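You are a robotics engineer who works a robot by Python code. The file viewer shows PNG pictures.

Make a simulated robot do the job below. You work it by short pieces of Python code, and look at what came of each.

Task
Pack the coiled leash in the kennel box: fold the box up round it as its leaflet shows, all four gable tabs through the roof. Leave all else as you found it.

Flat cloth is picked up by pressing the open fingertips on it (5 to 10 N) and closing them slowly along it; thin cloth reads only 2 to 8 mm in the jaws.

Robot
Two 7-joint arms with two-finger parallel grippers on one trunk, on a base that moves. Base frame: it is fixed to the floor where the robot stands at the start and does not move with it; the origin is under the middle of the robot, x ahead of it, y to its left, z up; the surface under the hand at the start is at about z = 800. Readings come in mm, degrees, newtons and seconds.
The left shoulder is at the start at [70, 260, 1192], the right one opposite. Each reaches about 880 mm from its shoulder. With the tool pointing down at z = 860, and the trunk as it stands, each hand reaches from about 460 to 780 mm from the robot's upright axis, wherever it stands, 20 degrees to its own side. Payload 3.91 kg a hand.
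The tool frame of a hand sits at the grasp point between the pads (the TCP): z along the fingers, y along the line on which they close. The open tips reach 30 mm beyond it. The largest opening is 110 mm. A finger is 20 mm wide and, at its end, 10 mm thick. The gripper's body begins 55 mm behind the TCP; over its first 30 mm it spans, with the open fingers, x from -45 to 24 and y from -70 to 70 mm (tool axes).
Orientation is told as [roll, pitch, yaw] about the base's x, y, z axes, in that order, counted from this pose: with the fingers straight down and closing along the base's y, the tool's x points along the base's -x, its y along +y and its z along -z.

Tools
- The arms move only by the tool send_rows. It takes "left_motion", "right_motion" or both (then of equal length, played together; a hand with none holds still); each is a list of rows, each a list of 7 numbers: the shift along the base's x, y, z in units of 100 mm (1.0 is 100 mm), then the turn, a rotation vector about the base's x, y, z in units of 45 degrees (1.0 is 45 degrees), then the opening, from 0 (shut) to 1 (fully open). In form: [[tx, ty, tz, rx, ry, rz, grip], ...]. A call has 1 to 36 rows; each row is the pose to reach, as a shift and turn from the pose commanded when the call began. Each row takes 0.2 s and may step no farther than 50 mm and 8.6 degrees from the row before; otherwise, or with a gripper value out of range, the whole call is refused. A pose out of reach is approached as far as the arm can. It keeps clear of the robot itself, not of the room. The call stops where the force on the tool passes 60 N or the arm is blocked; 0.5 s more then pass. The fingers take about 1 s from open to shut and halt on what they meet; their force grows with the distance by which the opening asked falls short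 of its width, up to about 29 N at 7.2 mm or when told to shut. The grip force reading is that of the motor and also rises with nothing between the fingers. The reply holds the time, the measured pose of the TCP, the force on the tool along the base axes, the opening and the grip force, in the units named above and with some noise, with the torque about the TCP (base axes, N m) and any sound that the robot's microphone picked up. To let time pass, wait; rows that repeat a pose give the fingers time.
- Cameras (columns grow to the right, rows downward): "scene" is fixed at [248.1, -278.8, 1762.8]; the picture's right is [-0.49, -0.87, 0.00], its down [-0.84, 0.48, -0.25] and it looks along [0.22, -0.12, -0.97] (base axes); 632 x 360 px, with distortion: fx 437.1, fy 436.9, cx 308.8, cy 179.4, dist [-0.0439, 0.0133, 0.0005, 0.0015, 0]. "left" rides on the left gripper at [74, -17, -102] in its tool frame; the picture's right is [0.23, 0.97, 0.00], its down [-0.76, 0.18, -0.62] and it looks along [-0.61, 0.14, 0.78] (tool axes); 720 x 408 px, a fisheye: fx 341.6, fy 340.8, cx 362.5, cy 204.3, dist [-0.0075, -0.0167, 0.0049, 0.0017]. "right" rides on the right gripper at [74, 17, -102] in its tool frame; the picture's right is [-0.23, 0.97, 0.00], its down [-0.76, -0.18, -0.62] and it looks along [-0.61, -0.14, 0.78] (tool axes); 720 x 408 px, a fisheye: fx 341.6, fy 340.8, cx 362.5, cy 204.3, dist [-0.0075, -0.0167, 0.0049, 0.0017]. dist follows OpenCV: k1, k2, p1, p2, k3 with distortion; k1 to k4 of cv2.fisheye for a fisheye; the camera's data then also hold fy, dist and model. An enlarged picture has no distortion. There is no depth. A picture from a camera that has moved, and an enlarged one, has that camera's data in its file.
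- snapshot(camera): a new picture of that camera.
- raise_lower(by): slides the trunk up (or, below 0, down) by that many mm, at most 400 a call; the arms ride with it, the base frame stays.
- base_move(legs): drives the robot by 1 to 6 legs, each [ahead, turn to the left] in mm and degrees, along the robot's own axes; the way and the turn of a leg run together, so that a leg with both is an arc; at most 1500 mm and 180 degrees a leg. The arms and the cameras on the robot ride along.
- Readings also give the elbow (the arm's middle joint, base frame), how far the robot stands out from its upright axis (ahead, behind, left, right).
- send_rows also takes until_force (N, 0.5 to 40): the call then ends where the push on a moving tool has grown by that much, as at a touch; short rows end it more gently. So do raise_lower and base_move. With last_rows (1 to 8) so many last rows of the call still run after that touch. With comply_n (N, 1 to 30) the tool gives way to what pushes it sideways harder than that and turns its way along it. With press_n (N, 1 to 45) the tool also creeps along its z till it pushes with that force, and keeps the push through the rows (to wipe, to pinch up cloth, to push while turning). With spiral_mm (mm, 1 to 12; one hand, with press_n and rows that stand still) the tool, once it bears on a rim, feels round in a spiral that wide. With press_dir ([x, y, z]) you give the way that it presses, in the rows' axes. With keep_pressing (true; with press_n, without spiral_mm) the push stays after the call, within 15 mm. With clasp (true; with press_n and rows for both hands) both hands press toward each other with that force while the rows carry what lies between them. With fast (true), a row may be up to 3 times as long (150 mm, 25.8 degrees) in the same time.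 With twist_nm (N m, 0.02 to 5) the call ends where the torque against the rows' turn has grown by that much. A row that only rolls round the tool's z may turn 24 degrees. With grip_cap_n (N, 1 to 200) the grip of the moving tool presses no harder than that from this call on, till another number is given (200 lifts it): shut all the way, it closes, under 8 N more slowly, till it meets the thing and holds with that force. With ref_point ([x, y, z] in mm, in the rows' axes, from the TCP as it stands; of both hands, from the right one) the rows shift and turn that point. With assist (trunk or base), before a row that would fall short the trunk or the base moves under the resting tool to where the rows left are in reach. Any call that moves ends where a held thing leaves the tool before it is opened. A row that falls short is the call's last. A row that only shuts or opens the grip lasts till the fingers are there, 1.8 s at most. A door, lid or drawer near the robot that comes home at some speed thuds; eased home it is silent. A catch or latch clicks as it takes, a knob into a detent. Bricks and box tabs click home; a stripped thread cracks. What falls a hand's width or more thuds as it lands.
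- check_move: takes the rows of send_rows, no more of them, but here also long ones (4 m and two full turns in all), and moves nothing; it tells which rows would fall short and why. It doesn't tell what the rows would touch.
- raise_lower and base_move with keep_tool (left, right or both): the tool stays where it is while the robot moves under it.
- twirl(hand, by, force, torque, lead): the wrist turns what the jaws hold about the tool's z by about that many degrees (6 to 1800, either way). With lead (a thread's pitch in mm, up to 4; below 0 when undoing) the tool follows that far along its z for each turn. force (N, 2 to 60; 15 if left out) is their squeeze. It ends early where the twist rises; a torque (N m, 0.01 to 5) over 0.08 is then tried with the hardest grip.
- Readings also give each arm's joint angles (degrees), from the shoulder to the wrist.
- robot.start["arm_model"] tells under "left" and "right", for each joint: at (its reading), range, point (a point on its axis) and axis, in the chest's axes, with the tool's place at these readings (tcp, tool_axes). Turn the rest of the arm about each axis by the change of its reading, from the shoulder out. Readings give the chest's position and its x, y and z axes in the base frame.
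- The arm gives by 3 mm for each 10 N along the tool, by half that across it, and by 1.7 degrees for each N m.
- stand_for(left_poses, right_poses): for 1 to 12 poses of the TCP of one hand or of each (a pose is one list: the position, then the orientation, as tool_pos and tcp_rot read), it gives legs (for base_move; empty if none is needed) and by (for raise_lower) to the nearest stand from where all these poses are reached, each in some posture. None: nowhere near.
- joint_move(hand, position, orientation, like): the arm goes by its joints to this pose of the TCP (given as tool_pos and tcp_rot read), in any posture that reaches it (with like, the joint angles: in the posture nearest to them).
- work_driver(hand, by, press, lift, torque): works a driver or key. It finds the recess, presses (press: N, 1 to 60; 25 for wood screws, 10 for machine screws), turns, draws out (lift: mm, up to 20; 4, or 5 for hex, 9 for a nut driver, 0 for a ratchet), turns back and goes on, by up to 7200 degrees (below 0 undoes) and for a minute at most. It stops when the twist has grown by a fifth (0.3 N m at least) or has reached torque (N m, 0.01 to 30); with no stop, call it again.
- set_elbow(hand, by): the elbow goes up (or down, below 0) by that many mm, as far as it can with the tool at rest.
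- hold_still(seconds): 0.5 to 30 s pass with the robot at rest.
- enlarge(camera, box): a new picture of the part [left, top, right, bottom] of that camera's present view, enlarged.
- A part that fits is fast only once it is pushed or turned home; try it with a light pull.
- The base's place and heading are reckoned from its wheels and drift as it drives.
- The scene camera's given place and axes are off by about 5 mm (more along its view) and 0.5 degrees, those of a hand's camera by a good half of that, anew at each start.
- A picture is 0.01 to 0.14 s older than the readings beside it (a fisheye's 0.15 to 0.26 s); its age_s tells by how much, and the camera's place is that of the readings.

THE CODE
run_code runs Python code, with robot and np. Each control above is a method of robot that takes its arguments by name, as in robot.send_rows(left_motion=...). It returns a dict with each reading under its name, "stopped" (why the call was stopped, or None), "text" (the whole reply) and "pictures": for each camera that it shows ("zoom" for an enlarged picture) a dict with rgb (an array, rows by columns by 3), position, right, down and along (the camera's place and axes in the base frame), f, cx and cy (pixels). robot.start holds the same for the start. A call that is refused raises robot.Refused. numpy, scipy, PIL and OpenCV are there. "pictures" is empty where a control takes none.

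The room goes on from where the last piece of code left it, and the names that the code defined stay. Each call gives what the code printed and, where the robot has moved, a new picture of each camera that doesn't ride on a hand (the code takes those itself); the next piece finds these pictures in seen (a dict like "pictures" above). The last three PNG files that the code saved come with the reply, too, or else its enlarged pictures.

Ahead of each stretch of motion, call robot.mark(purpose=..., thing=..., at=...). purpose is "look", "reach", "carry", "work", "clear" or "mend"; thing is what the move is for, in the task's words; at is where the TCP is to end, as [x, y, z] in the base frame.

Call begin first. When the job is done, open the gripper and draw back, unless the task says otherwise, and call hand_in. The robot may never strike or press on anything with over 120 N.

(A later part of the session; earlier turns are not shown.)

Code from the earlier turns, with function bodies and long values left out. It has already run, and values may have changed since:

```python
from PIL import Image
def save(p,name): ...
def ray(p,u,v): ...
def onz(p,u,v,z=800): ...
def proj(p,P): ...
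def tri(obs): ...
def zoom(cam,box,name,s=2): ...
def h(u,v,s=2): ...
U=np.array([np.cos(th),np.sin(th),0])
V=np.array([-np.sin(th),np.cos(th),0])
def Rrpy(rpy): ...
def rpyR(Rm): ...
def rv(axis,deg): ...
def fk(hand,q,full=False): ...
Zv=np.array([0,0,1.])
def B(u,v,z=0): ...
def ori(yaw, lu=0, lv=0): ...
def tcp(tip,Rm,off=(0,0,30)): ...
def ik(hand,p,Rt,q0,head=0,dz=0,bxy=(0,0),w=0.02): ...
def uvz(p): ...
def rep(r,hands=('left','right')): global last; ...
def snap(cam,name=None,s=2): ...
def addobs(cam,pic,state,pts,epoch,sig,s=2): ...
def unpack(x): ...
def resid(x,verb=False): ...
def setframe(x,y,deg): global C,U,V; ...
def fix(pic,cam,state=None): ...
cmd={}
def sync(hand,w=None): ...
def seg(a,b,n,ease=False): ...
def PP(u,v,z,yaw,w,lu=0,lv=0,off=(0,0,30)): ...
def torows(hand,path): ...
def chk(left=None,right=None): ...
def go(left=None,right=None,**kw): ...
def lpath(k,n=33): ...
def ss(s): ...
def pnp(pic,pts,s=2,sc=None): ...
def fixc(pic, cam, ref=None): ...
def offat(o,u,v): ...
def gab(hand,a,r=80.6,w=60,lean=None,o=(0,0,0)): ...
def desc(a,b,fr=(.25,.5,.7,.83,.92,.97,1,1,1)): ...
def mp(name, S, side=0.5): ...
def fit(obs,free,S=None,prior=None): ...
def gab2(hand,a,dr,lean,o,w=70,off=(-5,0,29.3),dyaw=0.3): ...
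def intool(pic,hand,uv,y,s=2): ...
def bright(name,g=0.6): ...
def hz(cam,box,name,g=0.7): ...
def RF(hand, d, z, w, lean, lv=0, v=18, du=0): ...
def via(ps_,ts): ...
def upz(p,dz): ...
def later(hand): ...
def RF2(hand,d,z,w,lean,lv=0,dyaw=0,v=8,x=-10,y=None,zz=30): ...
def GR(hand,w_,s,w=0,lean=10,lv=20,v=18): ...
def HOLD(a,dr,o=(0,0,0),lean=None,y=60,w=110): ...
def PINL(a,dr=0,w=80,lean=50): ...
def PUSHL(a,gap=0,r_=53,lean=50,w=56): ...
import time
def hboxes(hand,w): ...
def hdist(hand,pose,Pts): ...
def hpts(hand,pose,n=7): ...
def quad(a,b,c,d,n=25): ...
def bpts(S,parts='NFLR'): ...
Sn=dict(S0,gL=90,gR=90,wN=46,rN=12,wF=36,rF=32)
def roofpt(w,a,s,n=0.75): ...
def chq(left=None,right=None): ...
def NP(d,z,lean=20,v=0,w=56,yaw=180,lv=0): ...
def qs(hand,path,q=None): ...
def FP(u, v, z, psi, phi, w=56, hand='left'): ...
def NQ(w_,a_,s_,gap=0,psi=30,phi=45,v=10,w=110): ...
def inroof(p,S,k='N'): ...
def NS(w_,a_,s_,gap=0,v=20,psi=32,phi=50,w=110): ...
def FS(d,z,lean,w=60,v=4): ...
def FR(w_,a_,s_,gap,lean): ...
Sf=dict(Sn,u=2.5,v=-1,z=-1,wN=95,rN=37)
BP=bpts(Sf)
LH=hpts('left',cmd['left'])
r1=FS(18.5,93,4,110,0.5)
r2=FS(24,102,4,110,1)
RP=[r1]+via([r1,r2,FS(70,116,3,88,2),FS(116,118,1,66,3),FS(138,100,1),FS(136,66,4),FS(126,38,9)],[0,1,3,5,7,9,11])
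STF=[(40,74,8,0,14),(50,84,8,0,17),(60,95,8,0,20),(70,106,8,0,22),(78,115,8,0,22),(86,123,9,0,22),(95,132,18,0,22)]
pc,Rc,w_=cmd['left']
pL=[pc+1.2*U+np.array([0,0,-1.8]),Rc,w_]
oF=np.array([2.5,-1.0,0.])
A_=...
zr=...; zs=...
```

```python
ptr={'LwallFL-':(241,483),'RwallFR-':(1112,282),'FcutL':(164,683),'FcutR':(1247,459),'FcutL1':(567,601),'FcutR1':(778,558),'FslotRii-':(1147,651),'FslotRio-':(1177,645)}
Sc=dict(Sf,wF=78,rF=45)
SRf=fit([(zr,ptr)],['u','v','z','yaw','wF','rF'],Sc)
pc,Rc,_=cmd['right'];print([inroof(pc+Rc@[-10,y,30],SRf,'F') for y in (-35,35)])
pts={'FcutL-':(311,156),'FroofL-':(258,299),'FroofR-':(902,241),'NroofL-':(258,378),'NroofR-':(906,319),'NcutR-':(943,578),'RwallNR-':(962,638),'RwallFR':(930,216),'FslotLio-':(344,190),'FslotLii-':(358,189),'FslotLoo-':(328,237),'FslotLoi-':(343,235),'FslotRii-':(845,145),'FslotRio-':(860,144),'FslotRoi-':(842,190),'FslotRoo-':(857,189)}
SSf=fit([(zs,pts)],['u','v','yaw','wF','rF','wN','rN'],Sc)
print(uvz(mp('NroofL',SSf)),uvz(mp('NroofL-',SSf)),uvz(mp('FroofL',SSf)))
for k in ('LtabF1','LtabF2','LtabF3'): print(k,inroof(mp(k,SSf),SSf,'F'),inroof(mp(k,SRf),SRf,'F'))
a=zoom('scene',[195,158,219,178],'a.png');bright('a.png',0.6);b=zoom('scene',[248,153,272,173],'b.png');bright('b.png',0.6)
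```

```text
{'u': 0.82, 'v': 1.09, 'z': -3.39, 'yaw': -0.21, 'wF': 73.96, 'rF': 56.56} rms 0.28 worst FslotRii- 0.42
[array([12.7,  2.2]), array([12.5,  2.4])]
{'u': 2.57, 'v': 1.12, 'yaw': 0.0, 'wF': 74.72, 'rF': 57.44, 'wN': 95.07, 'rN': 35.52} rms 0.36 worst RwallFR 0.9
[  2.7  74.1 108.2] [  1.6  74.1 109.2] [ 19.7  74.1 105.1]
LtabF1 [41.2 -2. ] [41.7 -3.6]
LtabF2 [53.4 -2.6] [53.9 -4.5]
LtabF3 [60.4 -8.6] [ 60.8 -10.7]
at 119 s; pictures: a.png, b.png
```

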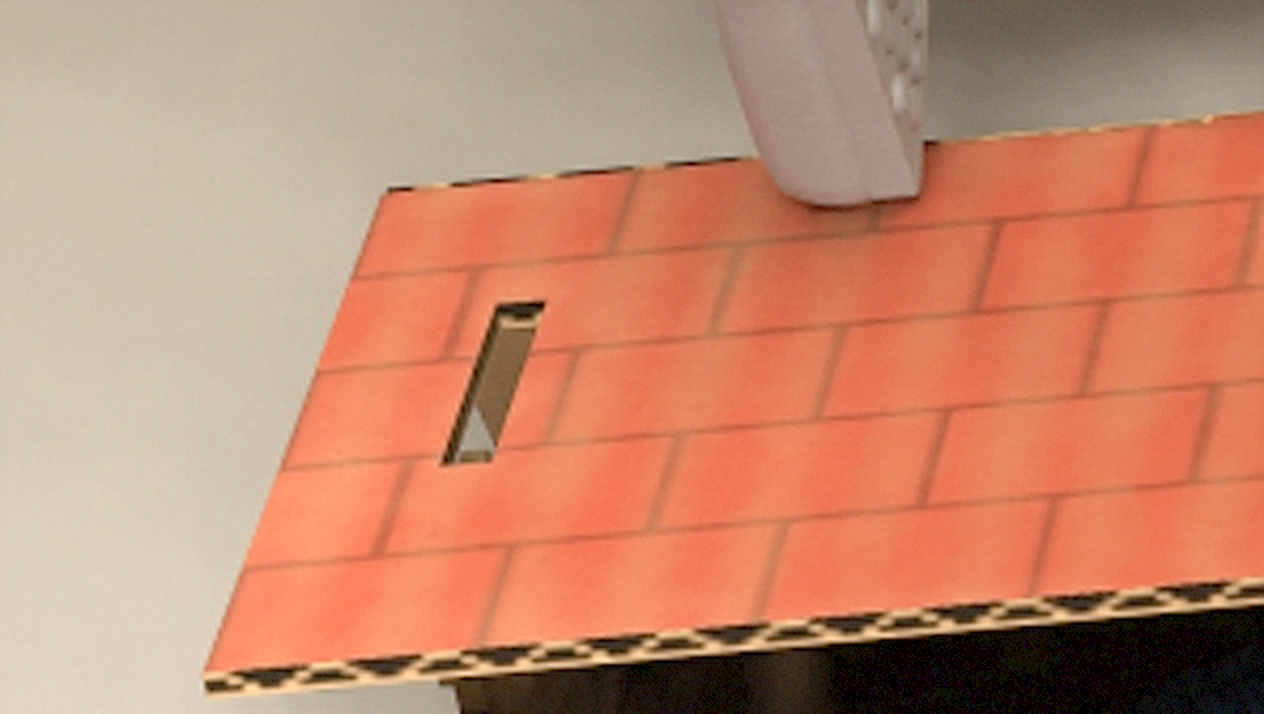

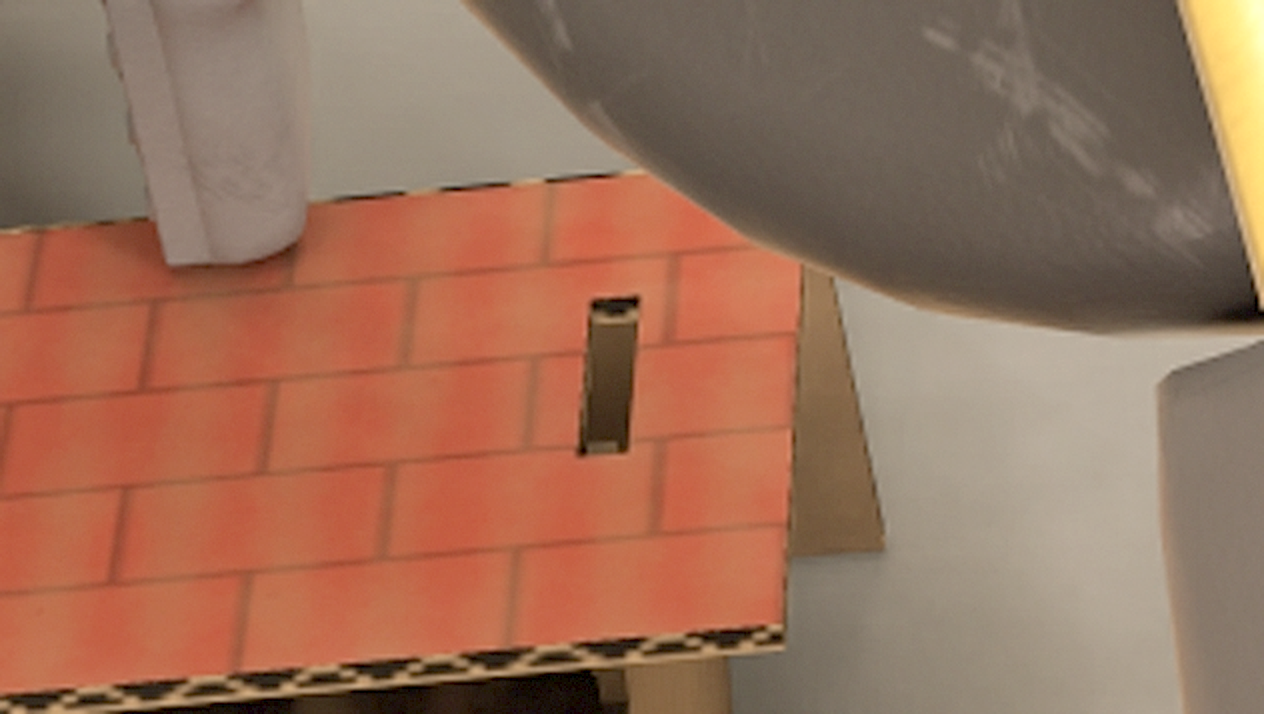

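```python
oF=np.array([3.3,-1.0,-2.0])
A_=[FR(*x) for x in [(78,130,12.6,0,22),(82,128.5,12.8,0,22),(86,127,13,0,22),(89.5,126,13.3,0,22),(92.5,126,13.7,0,22),(94.8,127.5,14.3,0,22),(95.4,130.7,15,-0.6,22)]]
print([np.round(uvz(p[0]+p[1]@[-10,0,30]),1) for p in [cmd['right']]+A_])
robot.mark(purpose='work',thing='far roof over the gable tabs',at=list(map(float,A_[-1][0])))
r=go(right=A_,until_force=8);rep(r,('left',))
time.sleep(0.5)
zr=hz('right',[200,60,560,290],'zr.png')
pl=fixc(snap('left','l.png'),'left');bright('l.png',0.7)
zs=fix(zoom('scene',[175,145,295,225],'zs.png'),'scene');bright('zs.png',0.7)
```

```text
[array([64.3,  3. , 58.4]), array([61. ,  3. , 59.8]), array([57.4,  3. , 60.8]), array([53.9,  3. , 61.5]), array([50.6,  3. , 62. ]), array([47.6,  3. , 62.3]), array([44.8,  3. , 62.4]), array([42.7,  3. , 62. ])]
t 120.5 stopped None
right tcp [562.9, -276.2, 887.6] [-0.2, -21.9, 155.0] tip uvz [54.1  1.4 59.8] F uvz [ 3.9 -0.6  0.9] T [-0.05, -0.06, -0.05] w 59.9 0.8 q [98.7, 0.0, -123.4, 68.6, -68.4, 40.9, -18.4]
  > right joints allow a turn about the tool's z of: [200.0, -170.0]
  > heard: click, click
  err right [ 1.2 -2.4  1.5] [ 0.1 -0.2 -0.2]
t 120.5 stopped None
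left tcp [405.8, -209.7, 884.7] [0.0, -50.0, -82.6] tip uvz [-93.  -23.9  65.4] F uvz [-3.1  0.4  3.5] T [0.01, -0.13, 0.07] w 109.6 0.1 q [81.1, 10.2, -114.8, 130.9, -24.0, -58.4, 111.2]
  > right joints allow a turn about the tool's z of: [200.0, -170.0]
  > heard: click, click
at 121 s; pictures: scene, zr.png, l.png, zs.png
```

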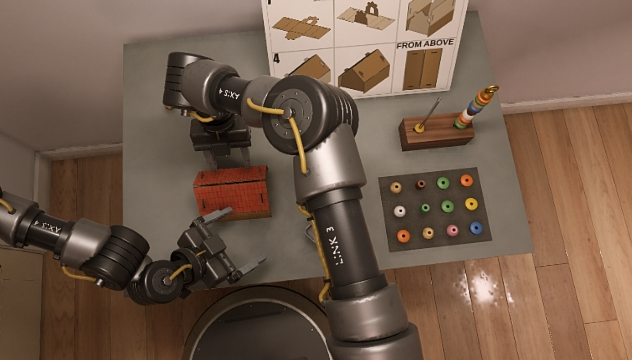

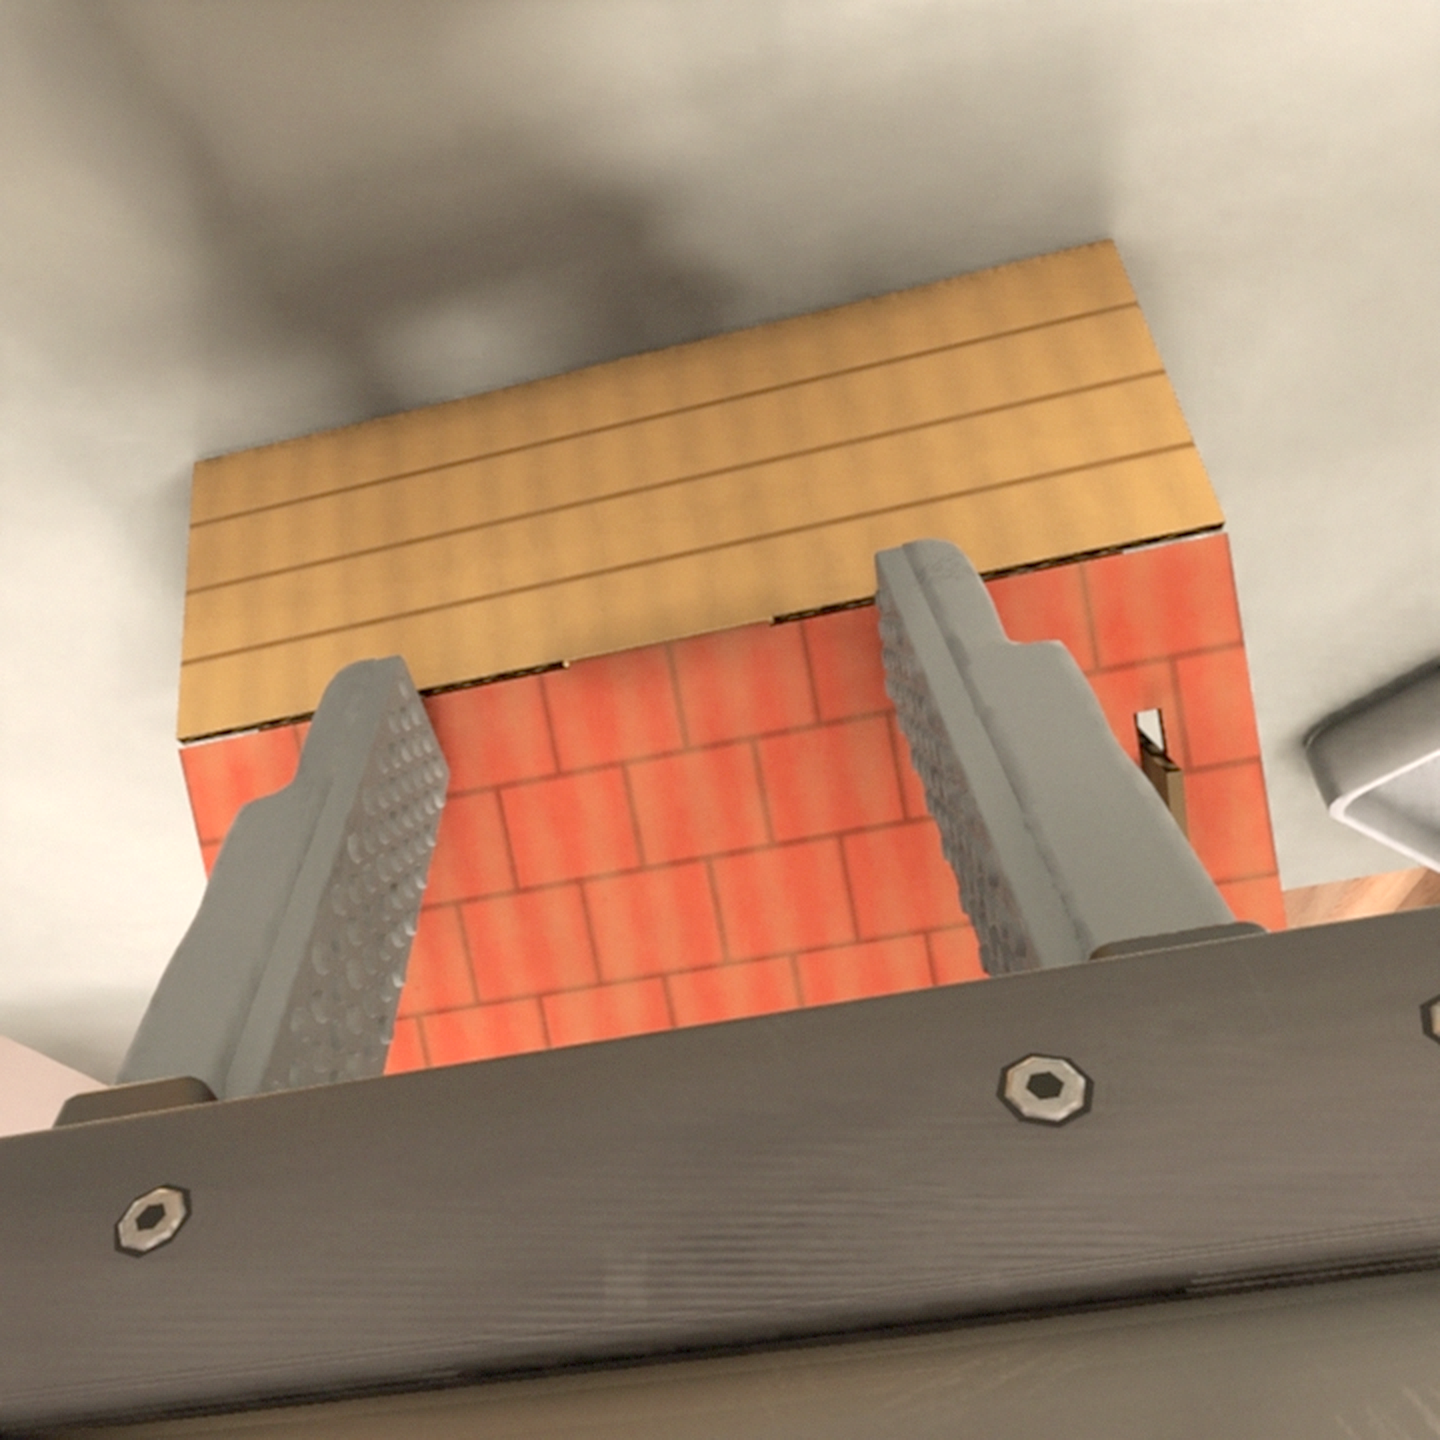

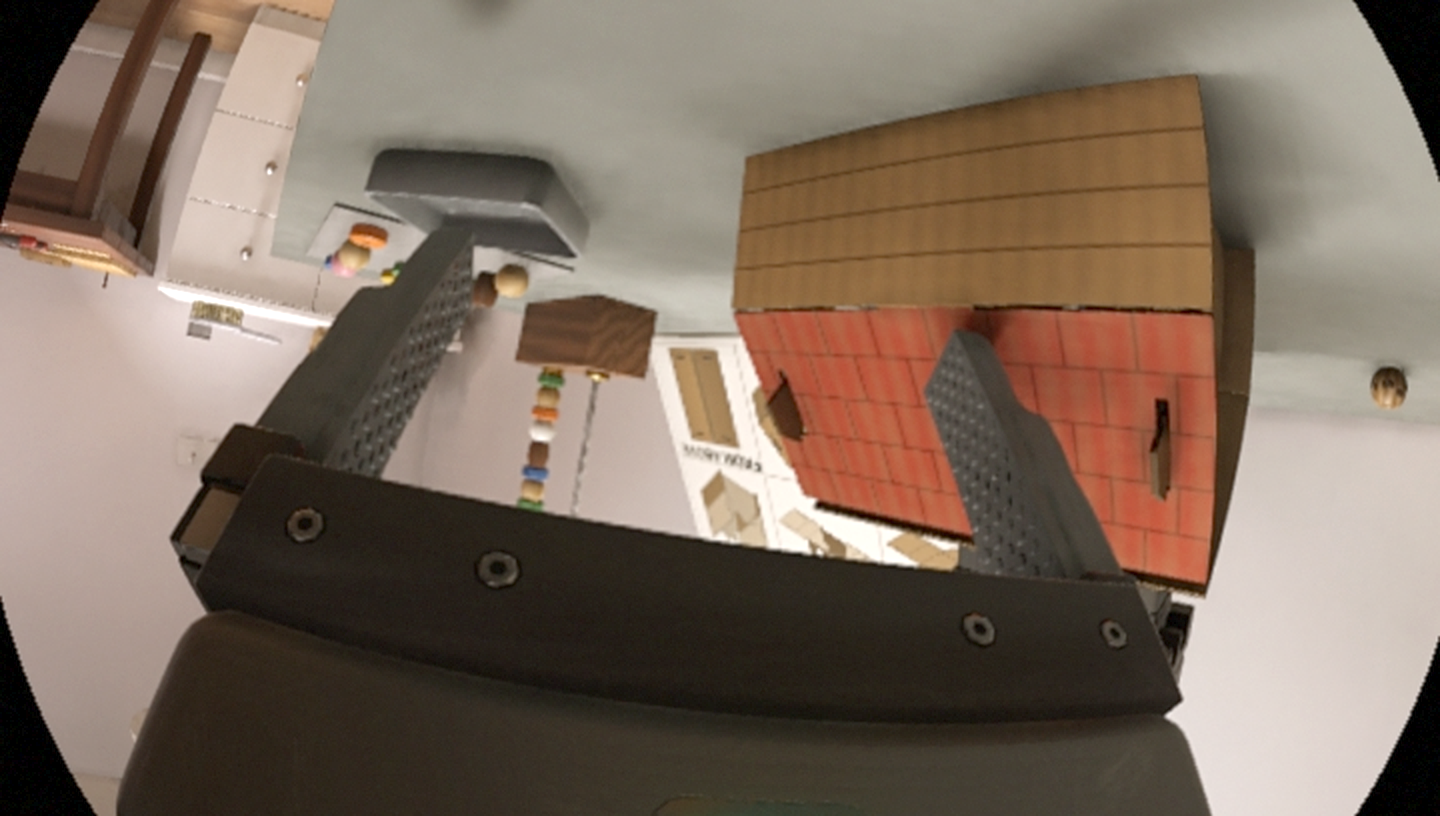

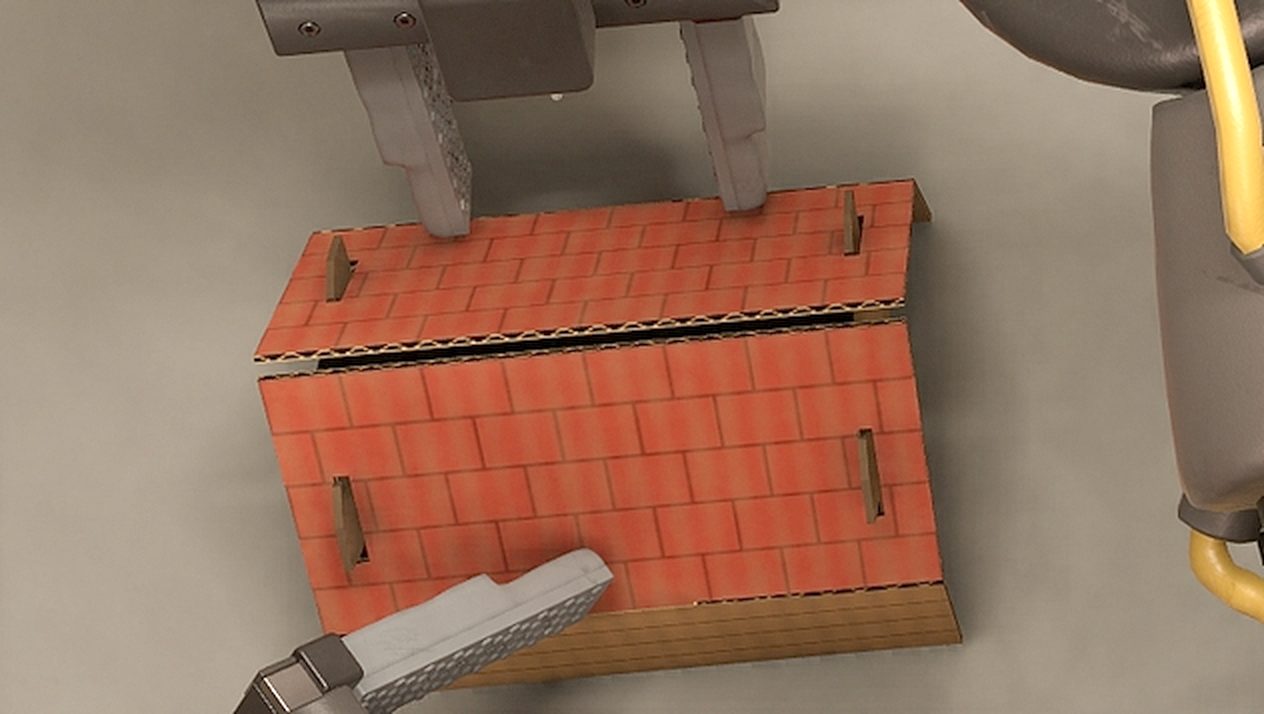

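```python
pts={'FcutL-':(313,233),'FcutR-':(913,180),'FroofL-':(254,358),'FroofR-':(904,299),'NroofL-':(258,381),'NroofR-':(906,322),'NcutR-':(943,582),'RwallNR-':(962,641),'RwallFR':(931,219)}
SSf=fit([(zs,pts)],['u','v','yaw','wF','rF','wN','rN'],dict(Sf,wF=95,rF=34))
pc,Rc,w_=cmd['right'];pR=[pc-0.8*U+np.array([0,0,-2.2]),Rc,w_]
robot.mark(purpose='work',thing='far roof over the gable tabs',at=list(map(float,pR[0])))
r=go(right=seg(cmd['right'],pR,2));rep(r,('left',))
time.sleep(0.5)
zl=hz('left',[540,180,660,310],'zl.png')
zs=fix(zoom('scene',[175,145,295,225],'zs.png'),'scene');bright('zs.png',0.7)
```

```text
{'u': 1.96, 'v': 1.16, 'yaw': -0.04, 'wF': 95.88, 'rF': 31.46, 'wN': 94.75, 'rN': 36.09} rms 0.45 worst RwallFR 0.92
t 121.1 stopped None
right tcp [562.2, -275.1, 887.2] [-0.2, -21.9, 155.0] tip uvz [53.   2.1 59.4] F uvz [ 4.5 -0.5  6.5] T [0.01, 0.06, -0.02] w 59.9 0.0 q [98.6, 0.0, -123.4, 68.6, -68.4, 40.8, -18.4]
  > right joints allow a turn about the tool's z of: [200.0, -170.0]
  err right [ 1.2 -1.7  3.3] [ 0.1 -0.2 -0.2]
t 121.1 stopped None
left tcp [405.7, -209.6, 884.8] [0.0, -50.0, -82.6] tip uvz [-93.1 -23.9  65.5] F uvz [-1.8  0.1  1.1] T [0.01, -0.11, 0.02] w 109.4 0.1 q [81.1, 10.2, -114.8, 130.9, -23.9, -58.3, 111.1]
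  > right joints allow a turn about the tool's z of: [200.0, -170.0]
at 121 s; pictures: scene, zl.png, zs.png
```

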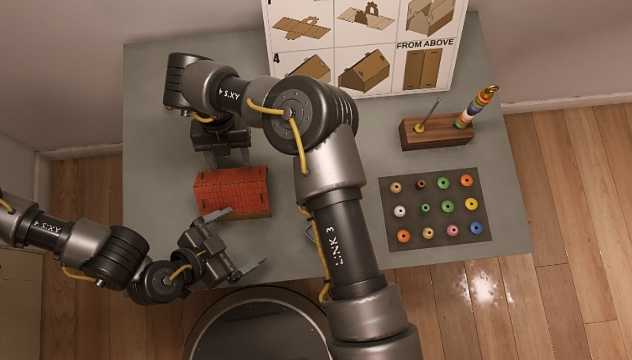

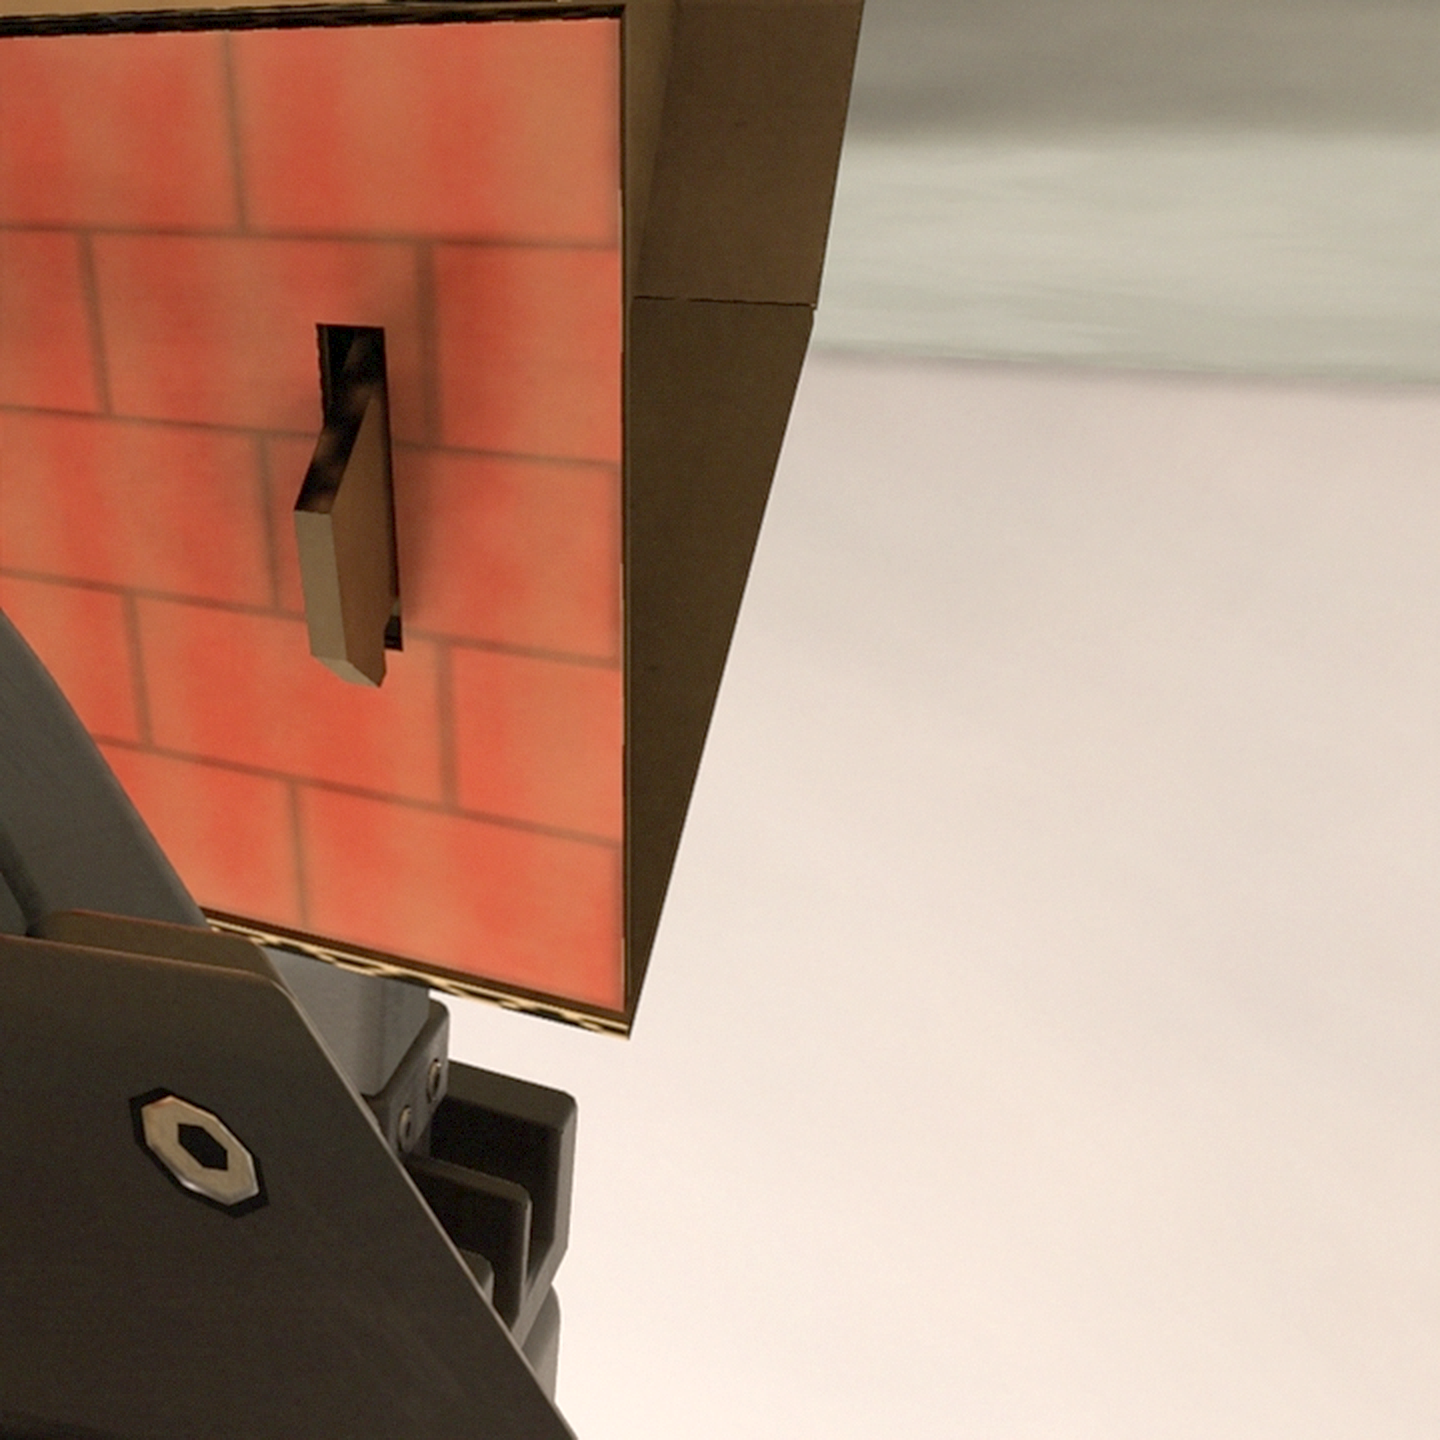

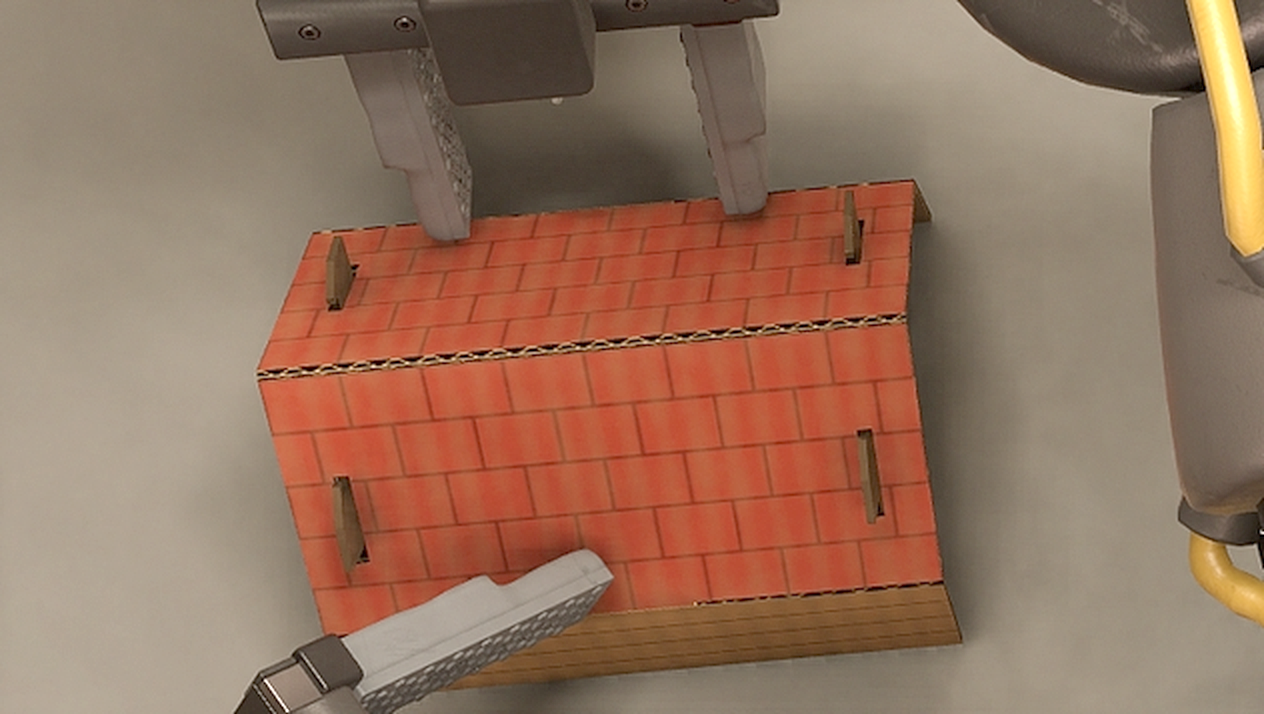

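```python
pc,Rc,w_=cmd['right'];pR=[pc+10*U+np.array([0,0,1.0]),Rc,w_]
pc,Rc,w_=cmd['left'];pL=[pc-9*U+np.array([0,0,0.5]),Rc,w_]
robot.mark(purpose='clear',thing='kennel box',at=list(map(float,pR[0])))
r=go(left=seg(cmd['left'],pL,4),right=seg(cmd['right'],pR,4))
time.sleep(0.5)
zl2=hz('left',[350,160,430,270],'zl2.png')
zl=hz('left',[440,130,660,310],'zl.png')
zs=fix(zoom('scene',[175,145,295,225],'zs.png'),'scene');bright('zs.png',0.7)
```

```text
t 122.8 stopped None
left tcp [398.0, -204.7, 886.3] [-0.3, -50.0, -82.6] tip uvz [-102.3  -22.7   67. ] F uvz [-0.2  0.5  0.4] T [0.01, -0.01, -0.03] w 110.0 0.0 q [81.1, 9.5, -115.1, 132.1, -24.8, -59.9, 112.6]
right tcp [571.5, -279.0, 886.1] [-0.1, -22.1, 155.1] tip uvz [63.   2.4 58.3] F uvz [ 1.1  0.7 -0.1] T [0.02, -0.01, -0.01] w 59.9 0.1 q [98.5, -1.4, -125.2, 65.2, -68.5, 43.0, -20.6]
  > left joints allow a turn about the tool's z of: [280.0, -60.0]
  > right joints allow a turn about the tool's z of: [200.0, -170.0]
  err left [ 0.2 -0.7  1.2] [-0.   0.2  0. ]
  err right [ 1.4 -1.4  1.2] [ 0.1  0.1 -0.1]
at 123 s; pictures: scene, zl2.png, zl.png, zs.png
```

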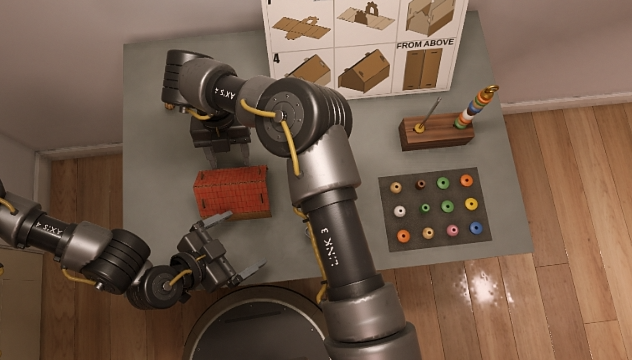

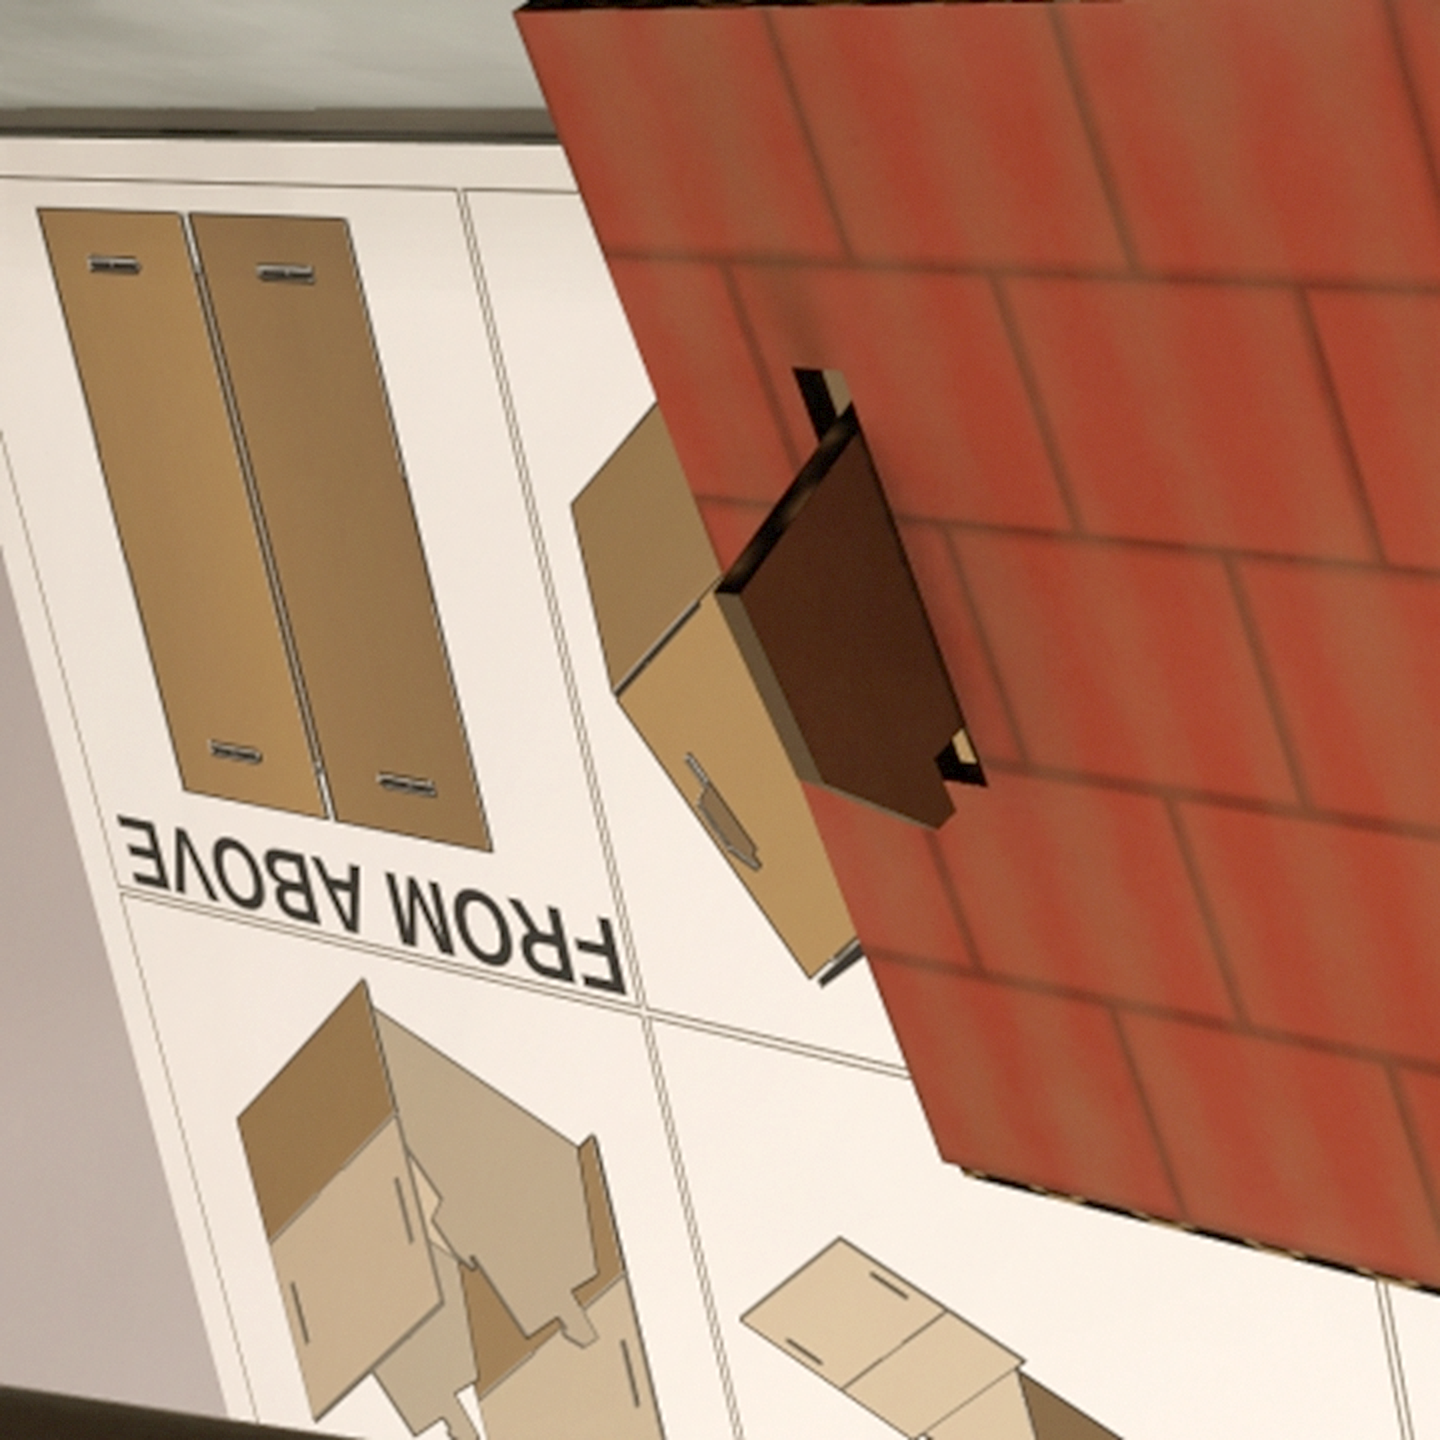

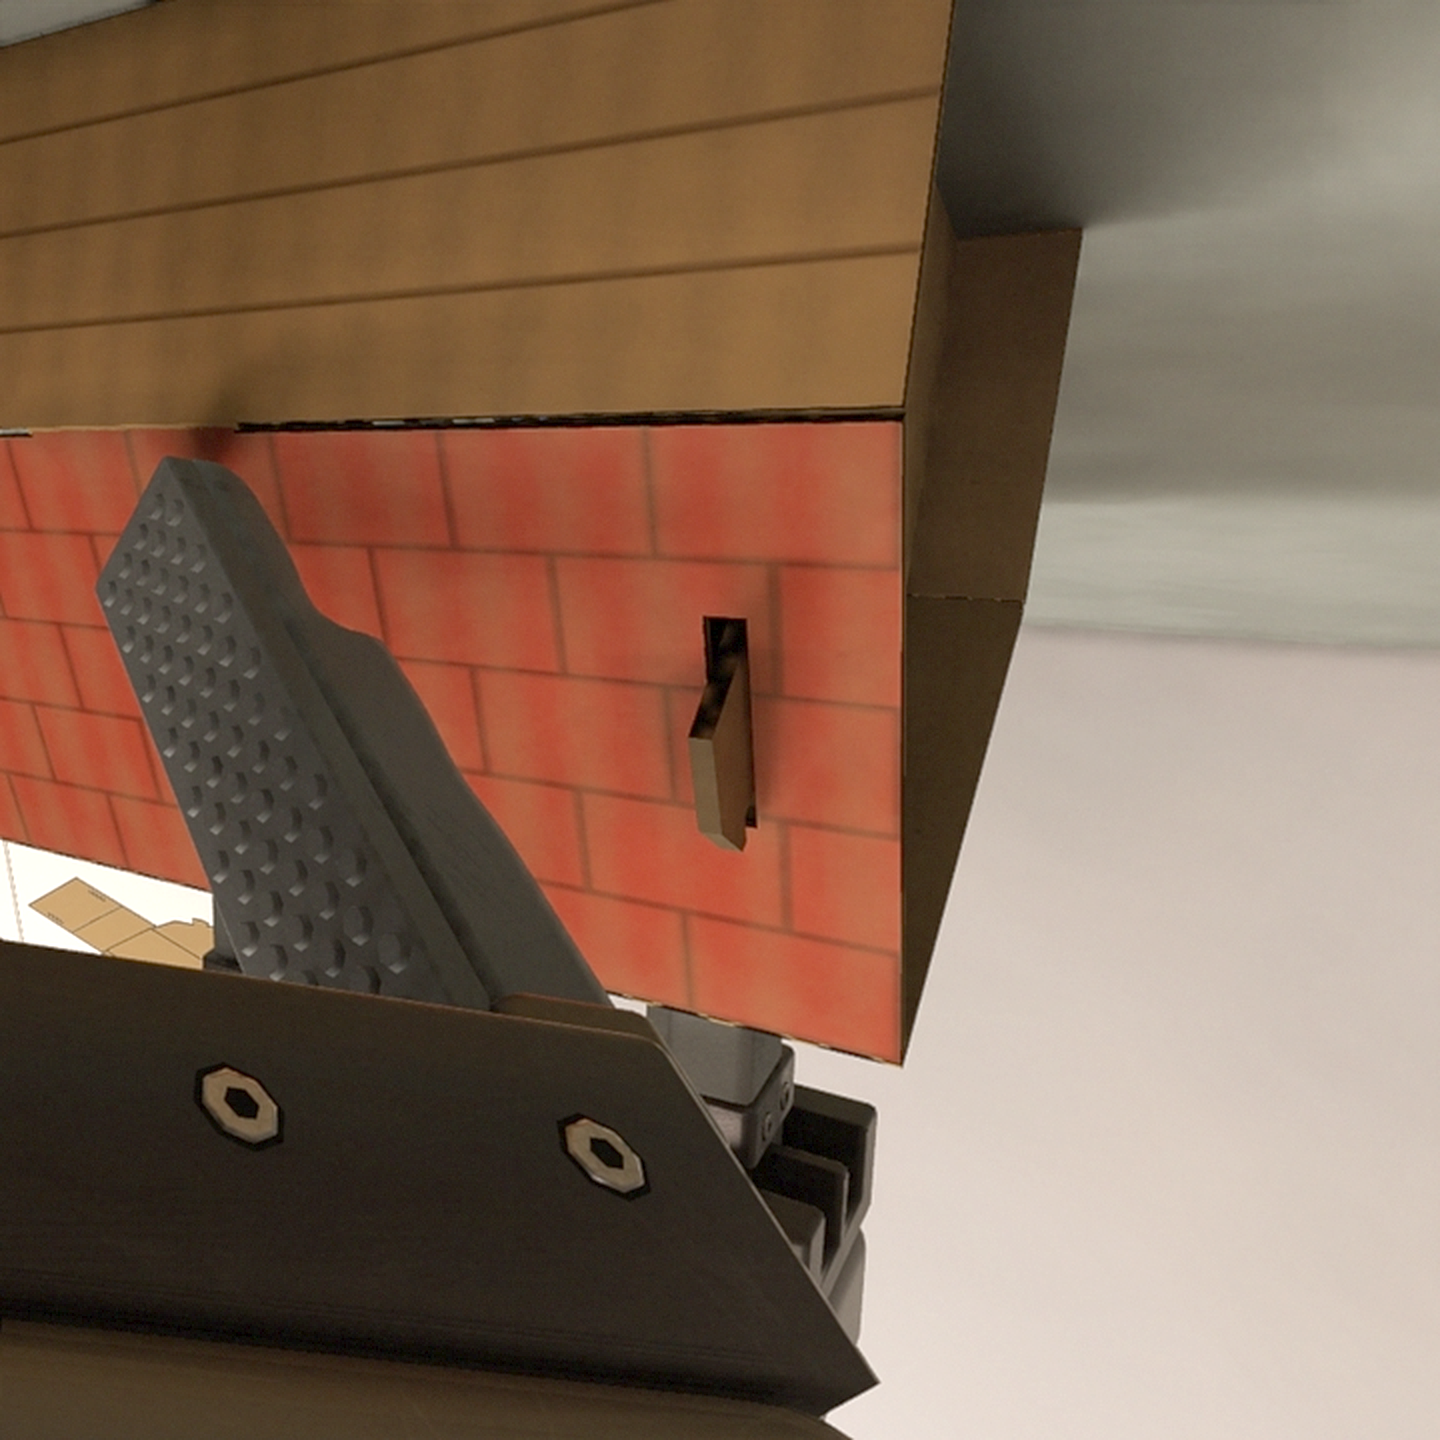

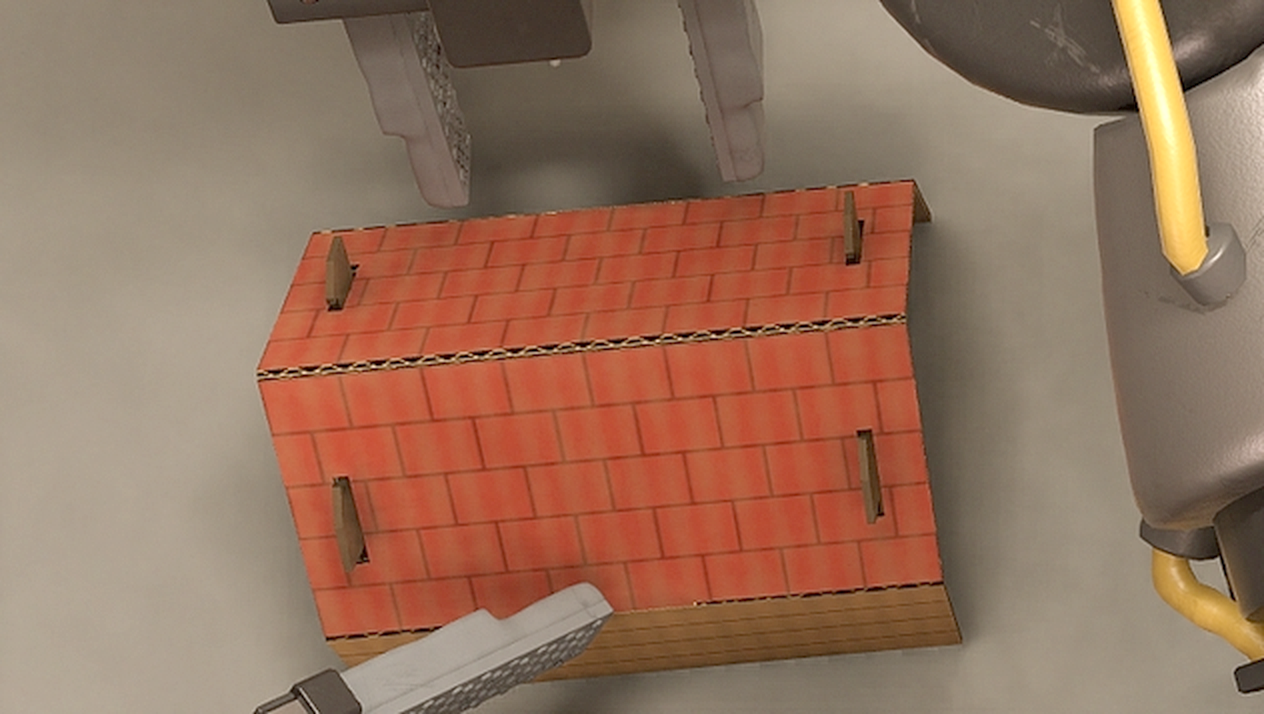

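```python
Sd=dict(Sf,wF=95,rF=36);BP=bpts(Sd)
RP=via([cmd['right'],FS(68,95,19,66),FS(75,210,4,110,-25)],[0,2,7])
pc,Rc,w_=cmd['left']
l1=[pc-12*U+22*V+np.array([0,0,22]),Rc,110];l2=[pc+40*U+150*V+np.array([0,0,85]),rv(Zv,10)@ori(270,0,30),110]
LP=via([cmd['left'],l1,l2],[0,2,7])
print([hdist('right',p,BP) for p in RP]);print([hdist('left',p,BP) for p in LP]);qs('left',LP[1::2]+LP[-1:])
ok=chk(left=LP,right=RP) and min(hdist('left',p,BP)[1] for p in LP)>8 and min(hdist('right',p,BP)[1] for p in RP)>8
if ok:
    robot.mark(purpose='clear',thing='kennel box',at=list(map(float,RP[-1][0])))
    r=go(left=LP,right=RP)
    time.sleep(0.5)
    ps=snap('scene','s.png')
    Image.fromarray(robot.start['pictures']['scene']['rgb']).resize((1264,720),Image.LANCZOS).save('s0.png')
    zs=fix(zoom('scene',[175,145,295,225],'zs.png'),'scene');bright('zs.png',0.7)
```

```text
[('f+', 23.5), ('f-', 34.8), ('f-', 49.5), ('f+', 65.5), ('f+', 84.0), ('f+', 105.4), ('f-', 124.4)]
[('f+', 20.0), ('f+', 30.6), ('f+', 26.4), ('f+', 31.0), ('f+', 43.0), ('f+', 53.2), ('f+', 75.7)]
    [  79.   11. -106.  139.  -45.  -62.  127.] 0.0 5.4 [-46. 377. 312.]
    [  90.   18. -105.  141.  -47.  -42.  125.] 0.0 3.2 [-49. 420. 381.]
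    [  96.   29. -100.  138.  -50.  -18.  113.] 0.0 6.3 [-77. 486. 418.]
    [  99.   33. -100.  134.  -53.   -7.  106.] 0.0 9.8 [-93. 510. 436.]
check: every row is in reach
t 125.4 stopped None
left tcp [495.1, -84.5, 970.6] [0.0, -30.3, -104.8] tip uvz [-74.2 131.8 144.7] F uvz [ 0.4 -1.   0.4] T [-0.02, 0.0, 0.02] w 110.0 0.1 q [111.3, 29.8, -118.2, 134.3, -36.1, -6.8, 105.0]
right tcp [573.3, -310.0, 1037.5] [0.1, -4.1, 155.1] tip uvz [ 86.8 -25.1 207.6] F uvz [-0.4  0.8  1. ] T [-0.02, 0.0, -0.02] w 109.9 0.1 q [117.6, 8.8, -116.8, 86.8, -70.2, 32.4, -9.7]
  > left joints allow a turn about the tool's z of: [270.0, -60.0]
  > right joints allow a turn about the tool's z of: [180.0, -180.0]
  err left [-2.1  0.3  0.5] [-0.3  0.1  0.1]
  err right [-0.9  1.5  0.3] [-0.   0.1 -0. ]
at 125 s; pictures: scene, s.png, s0.png, zs.png
```

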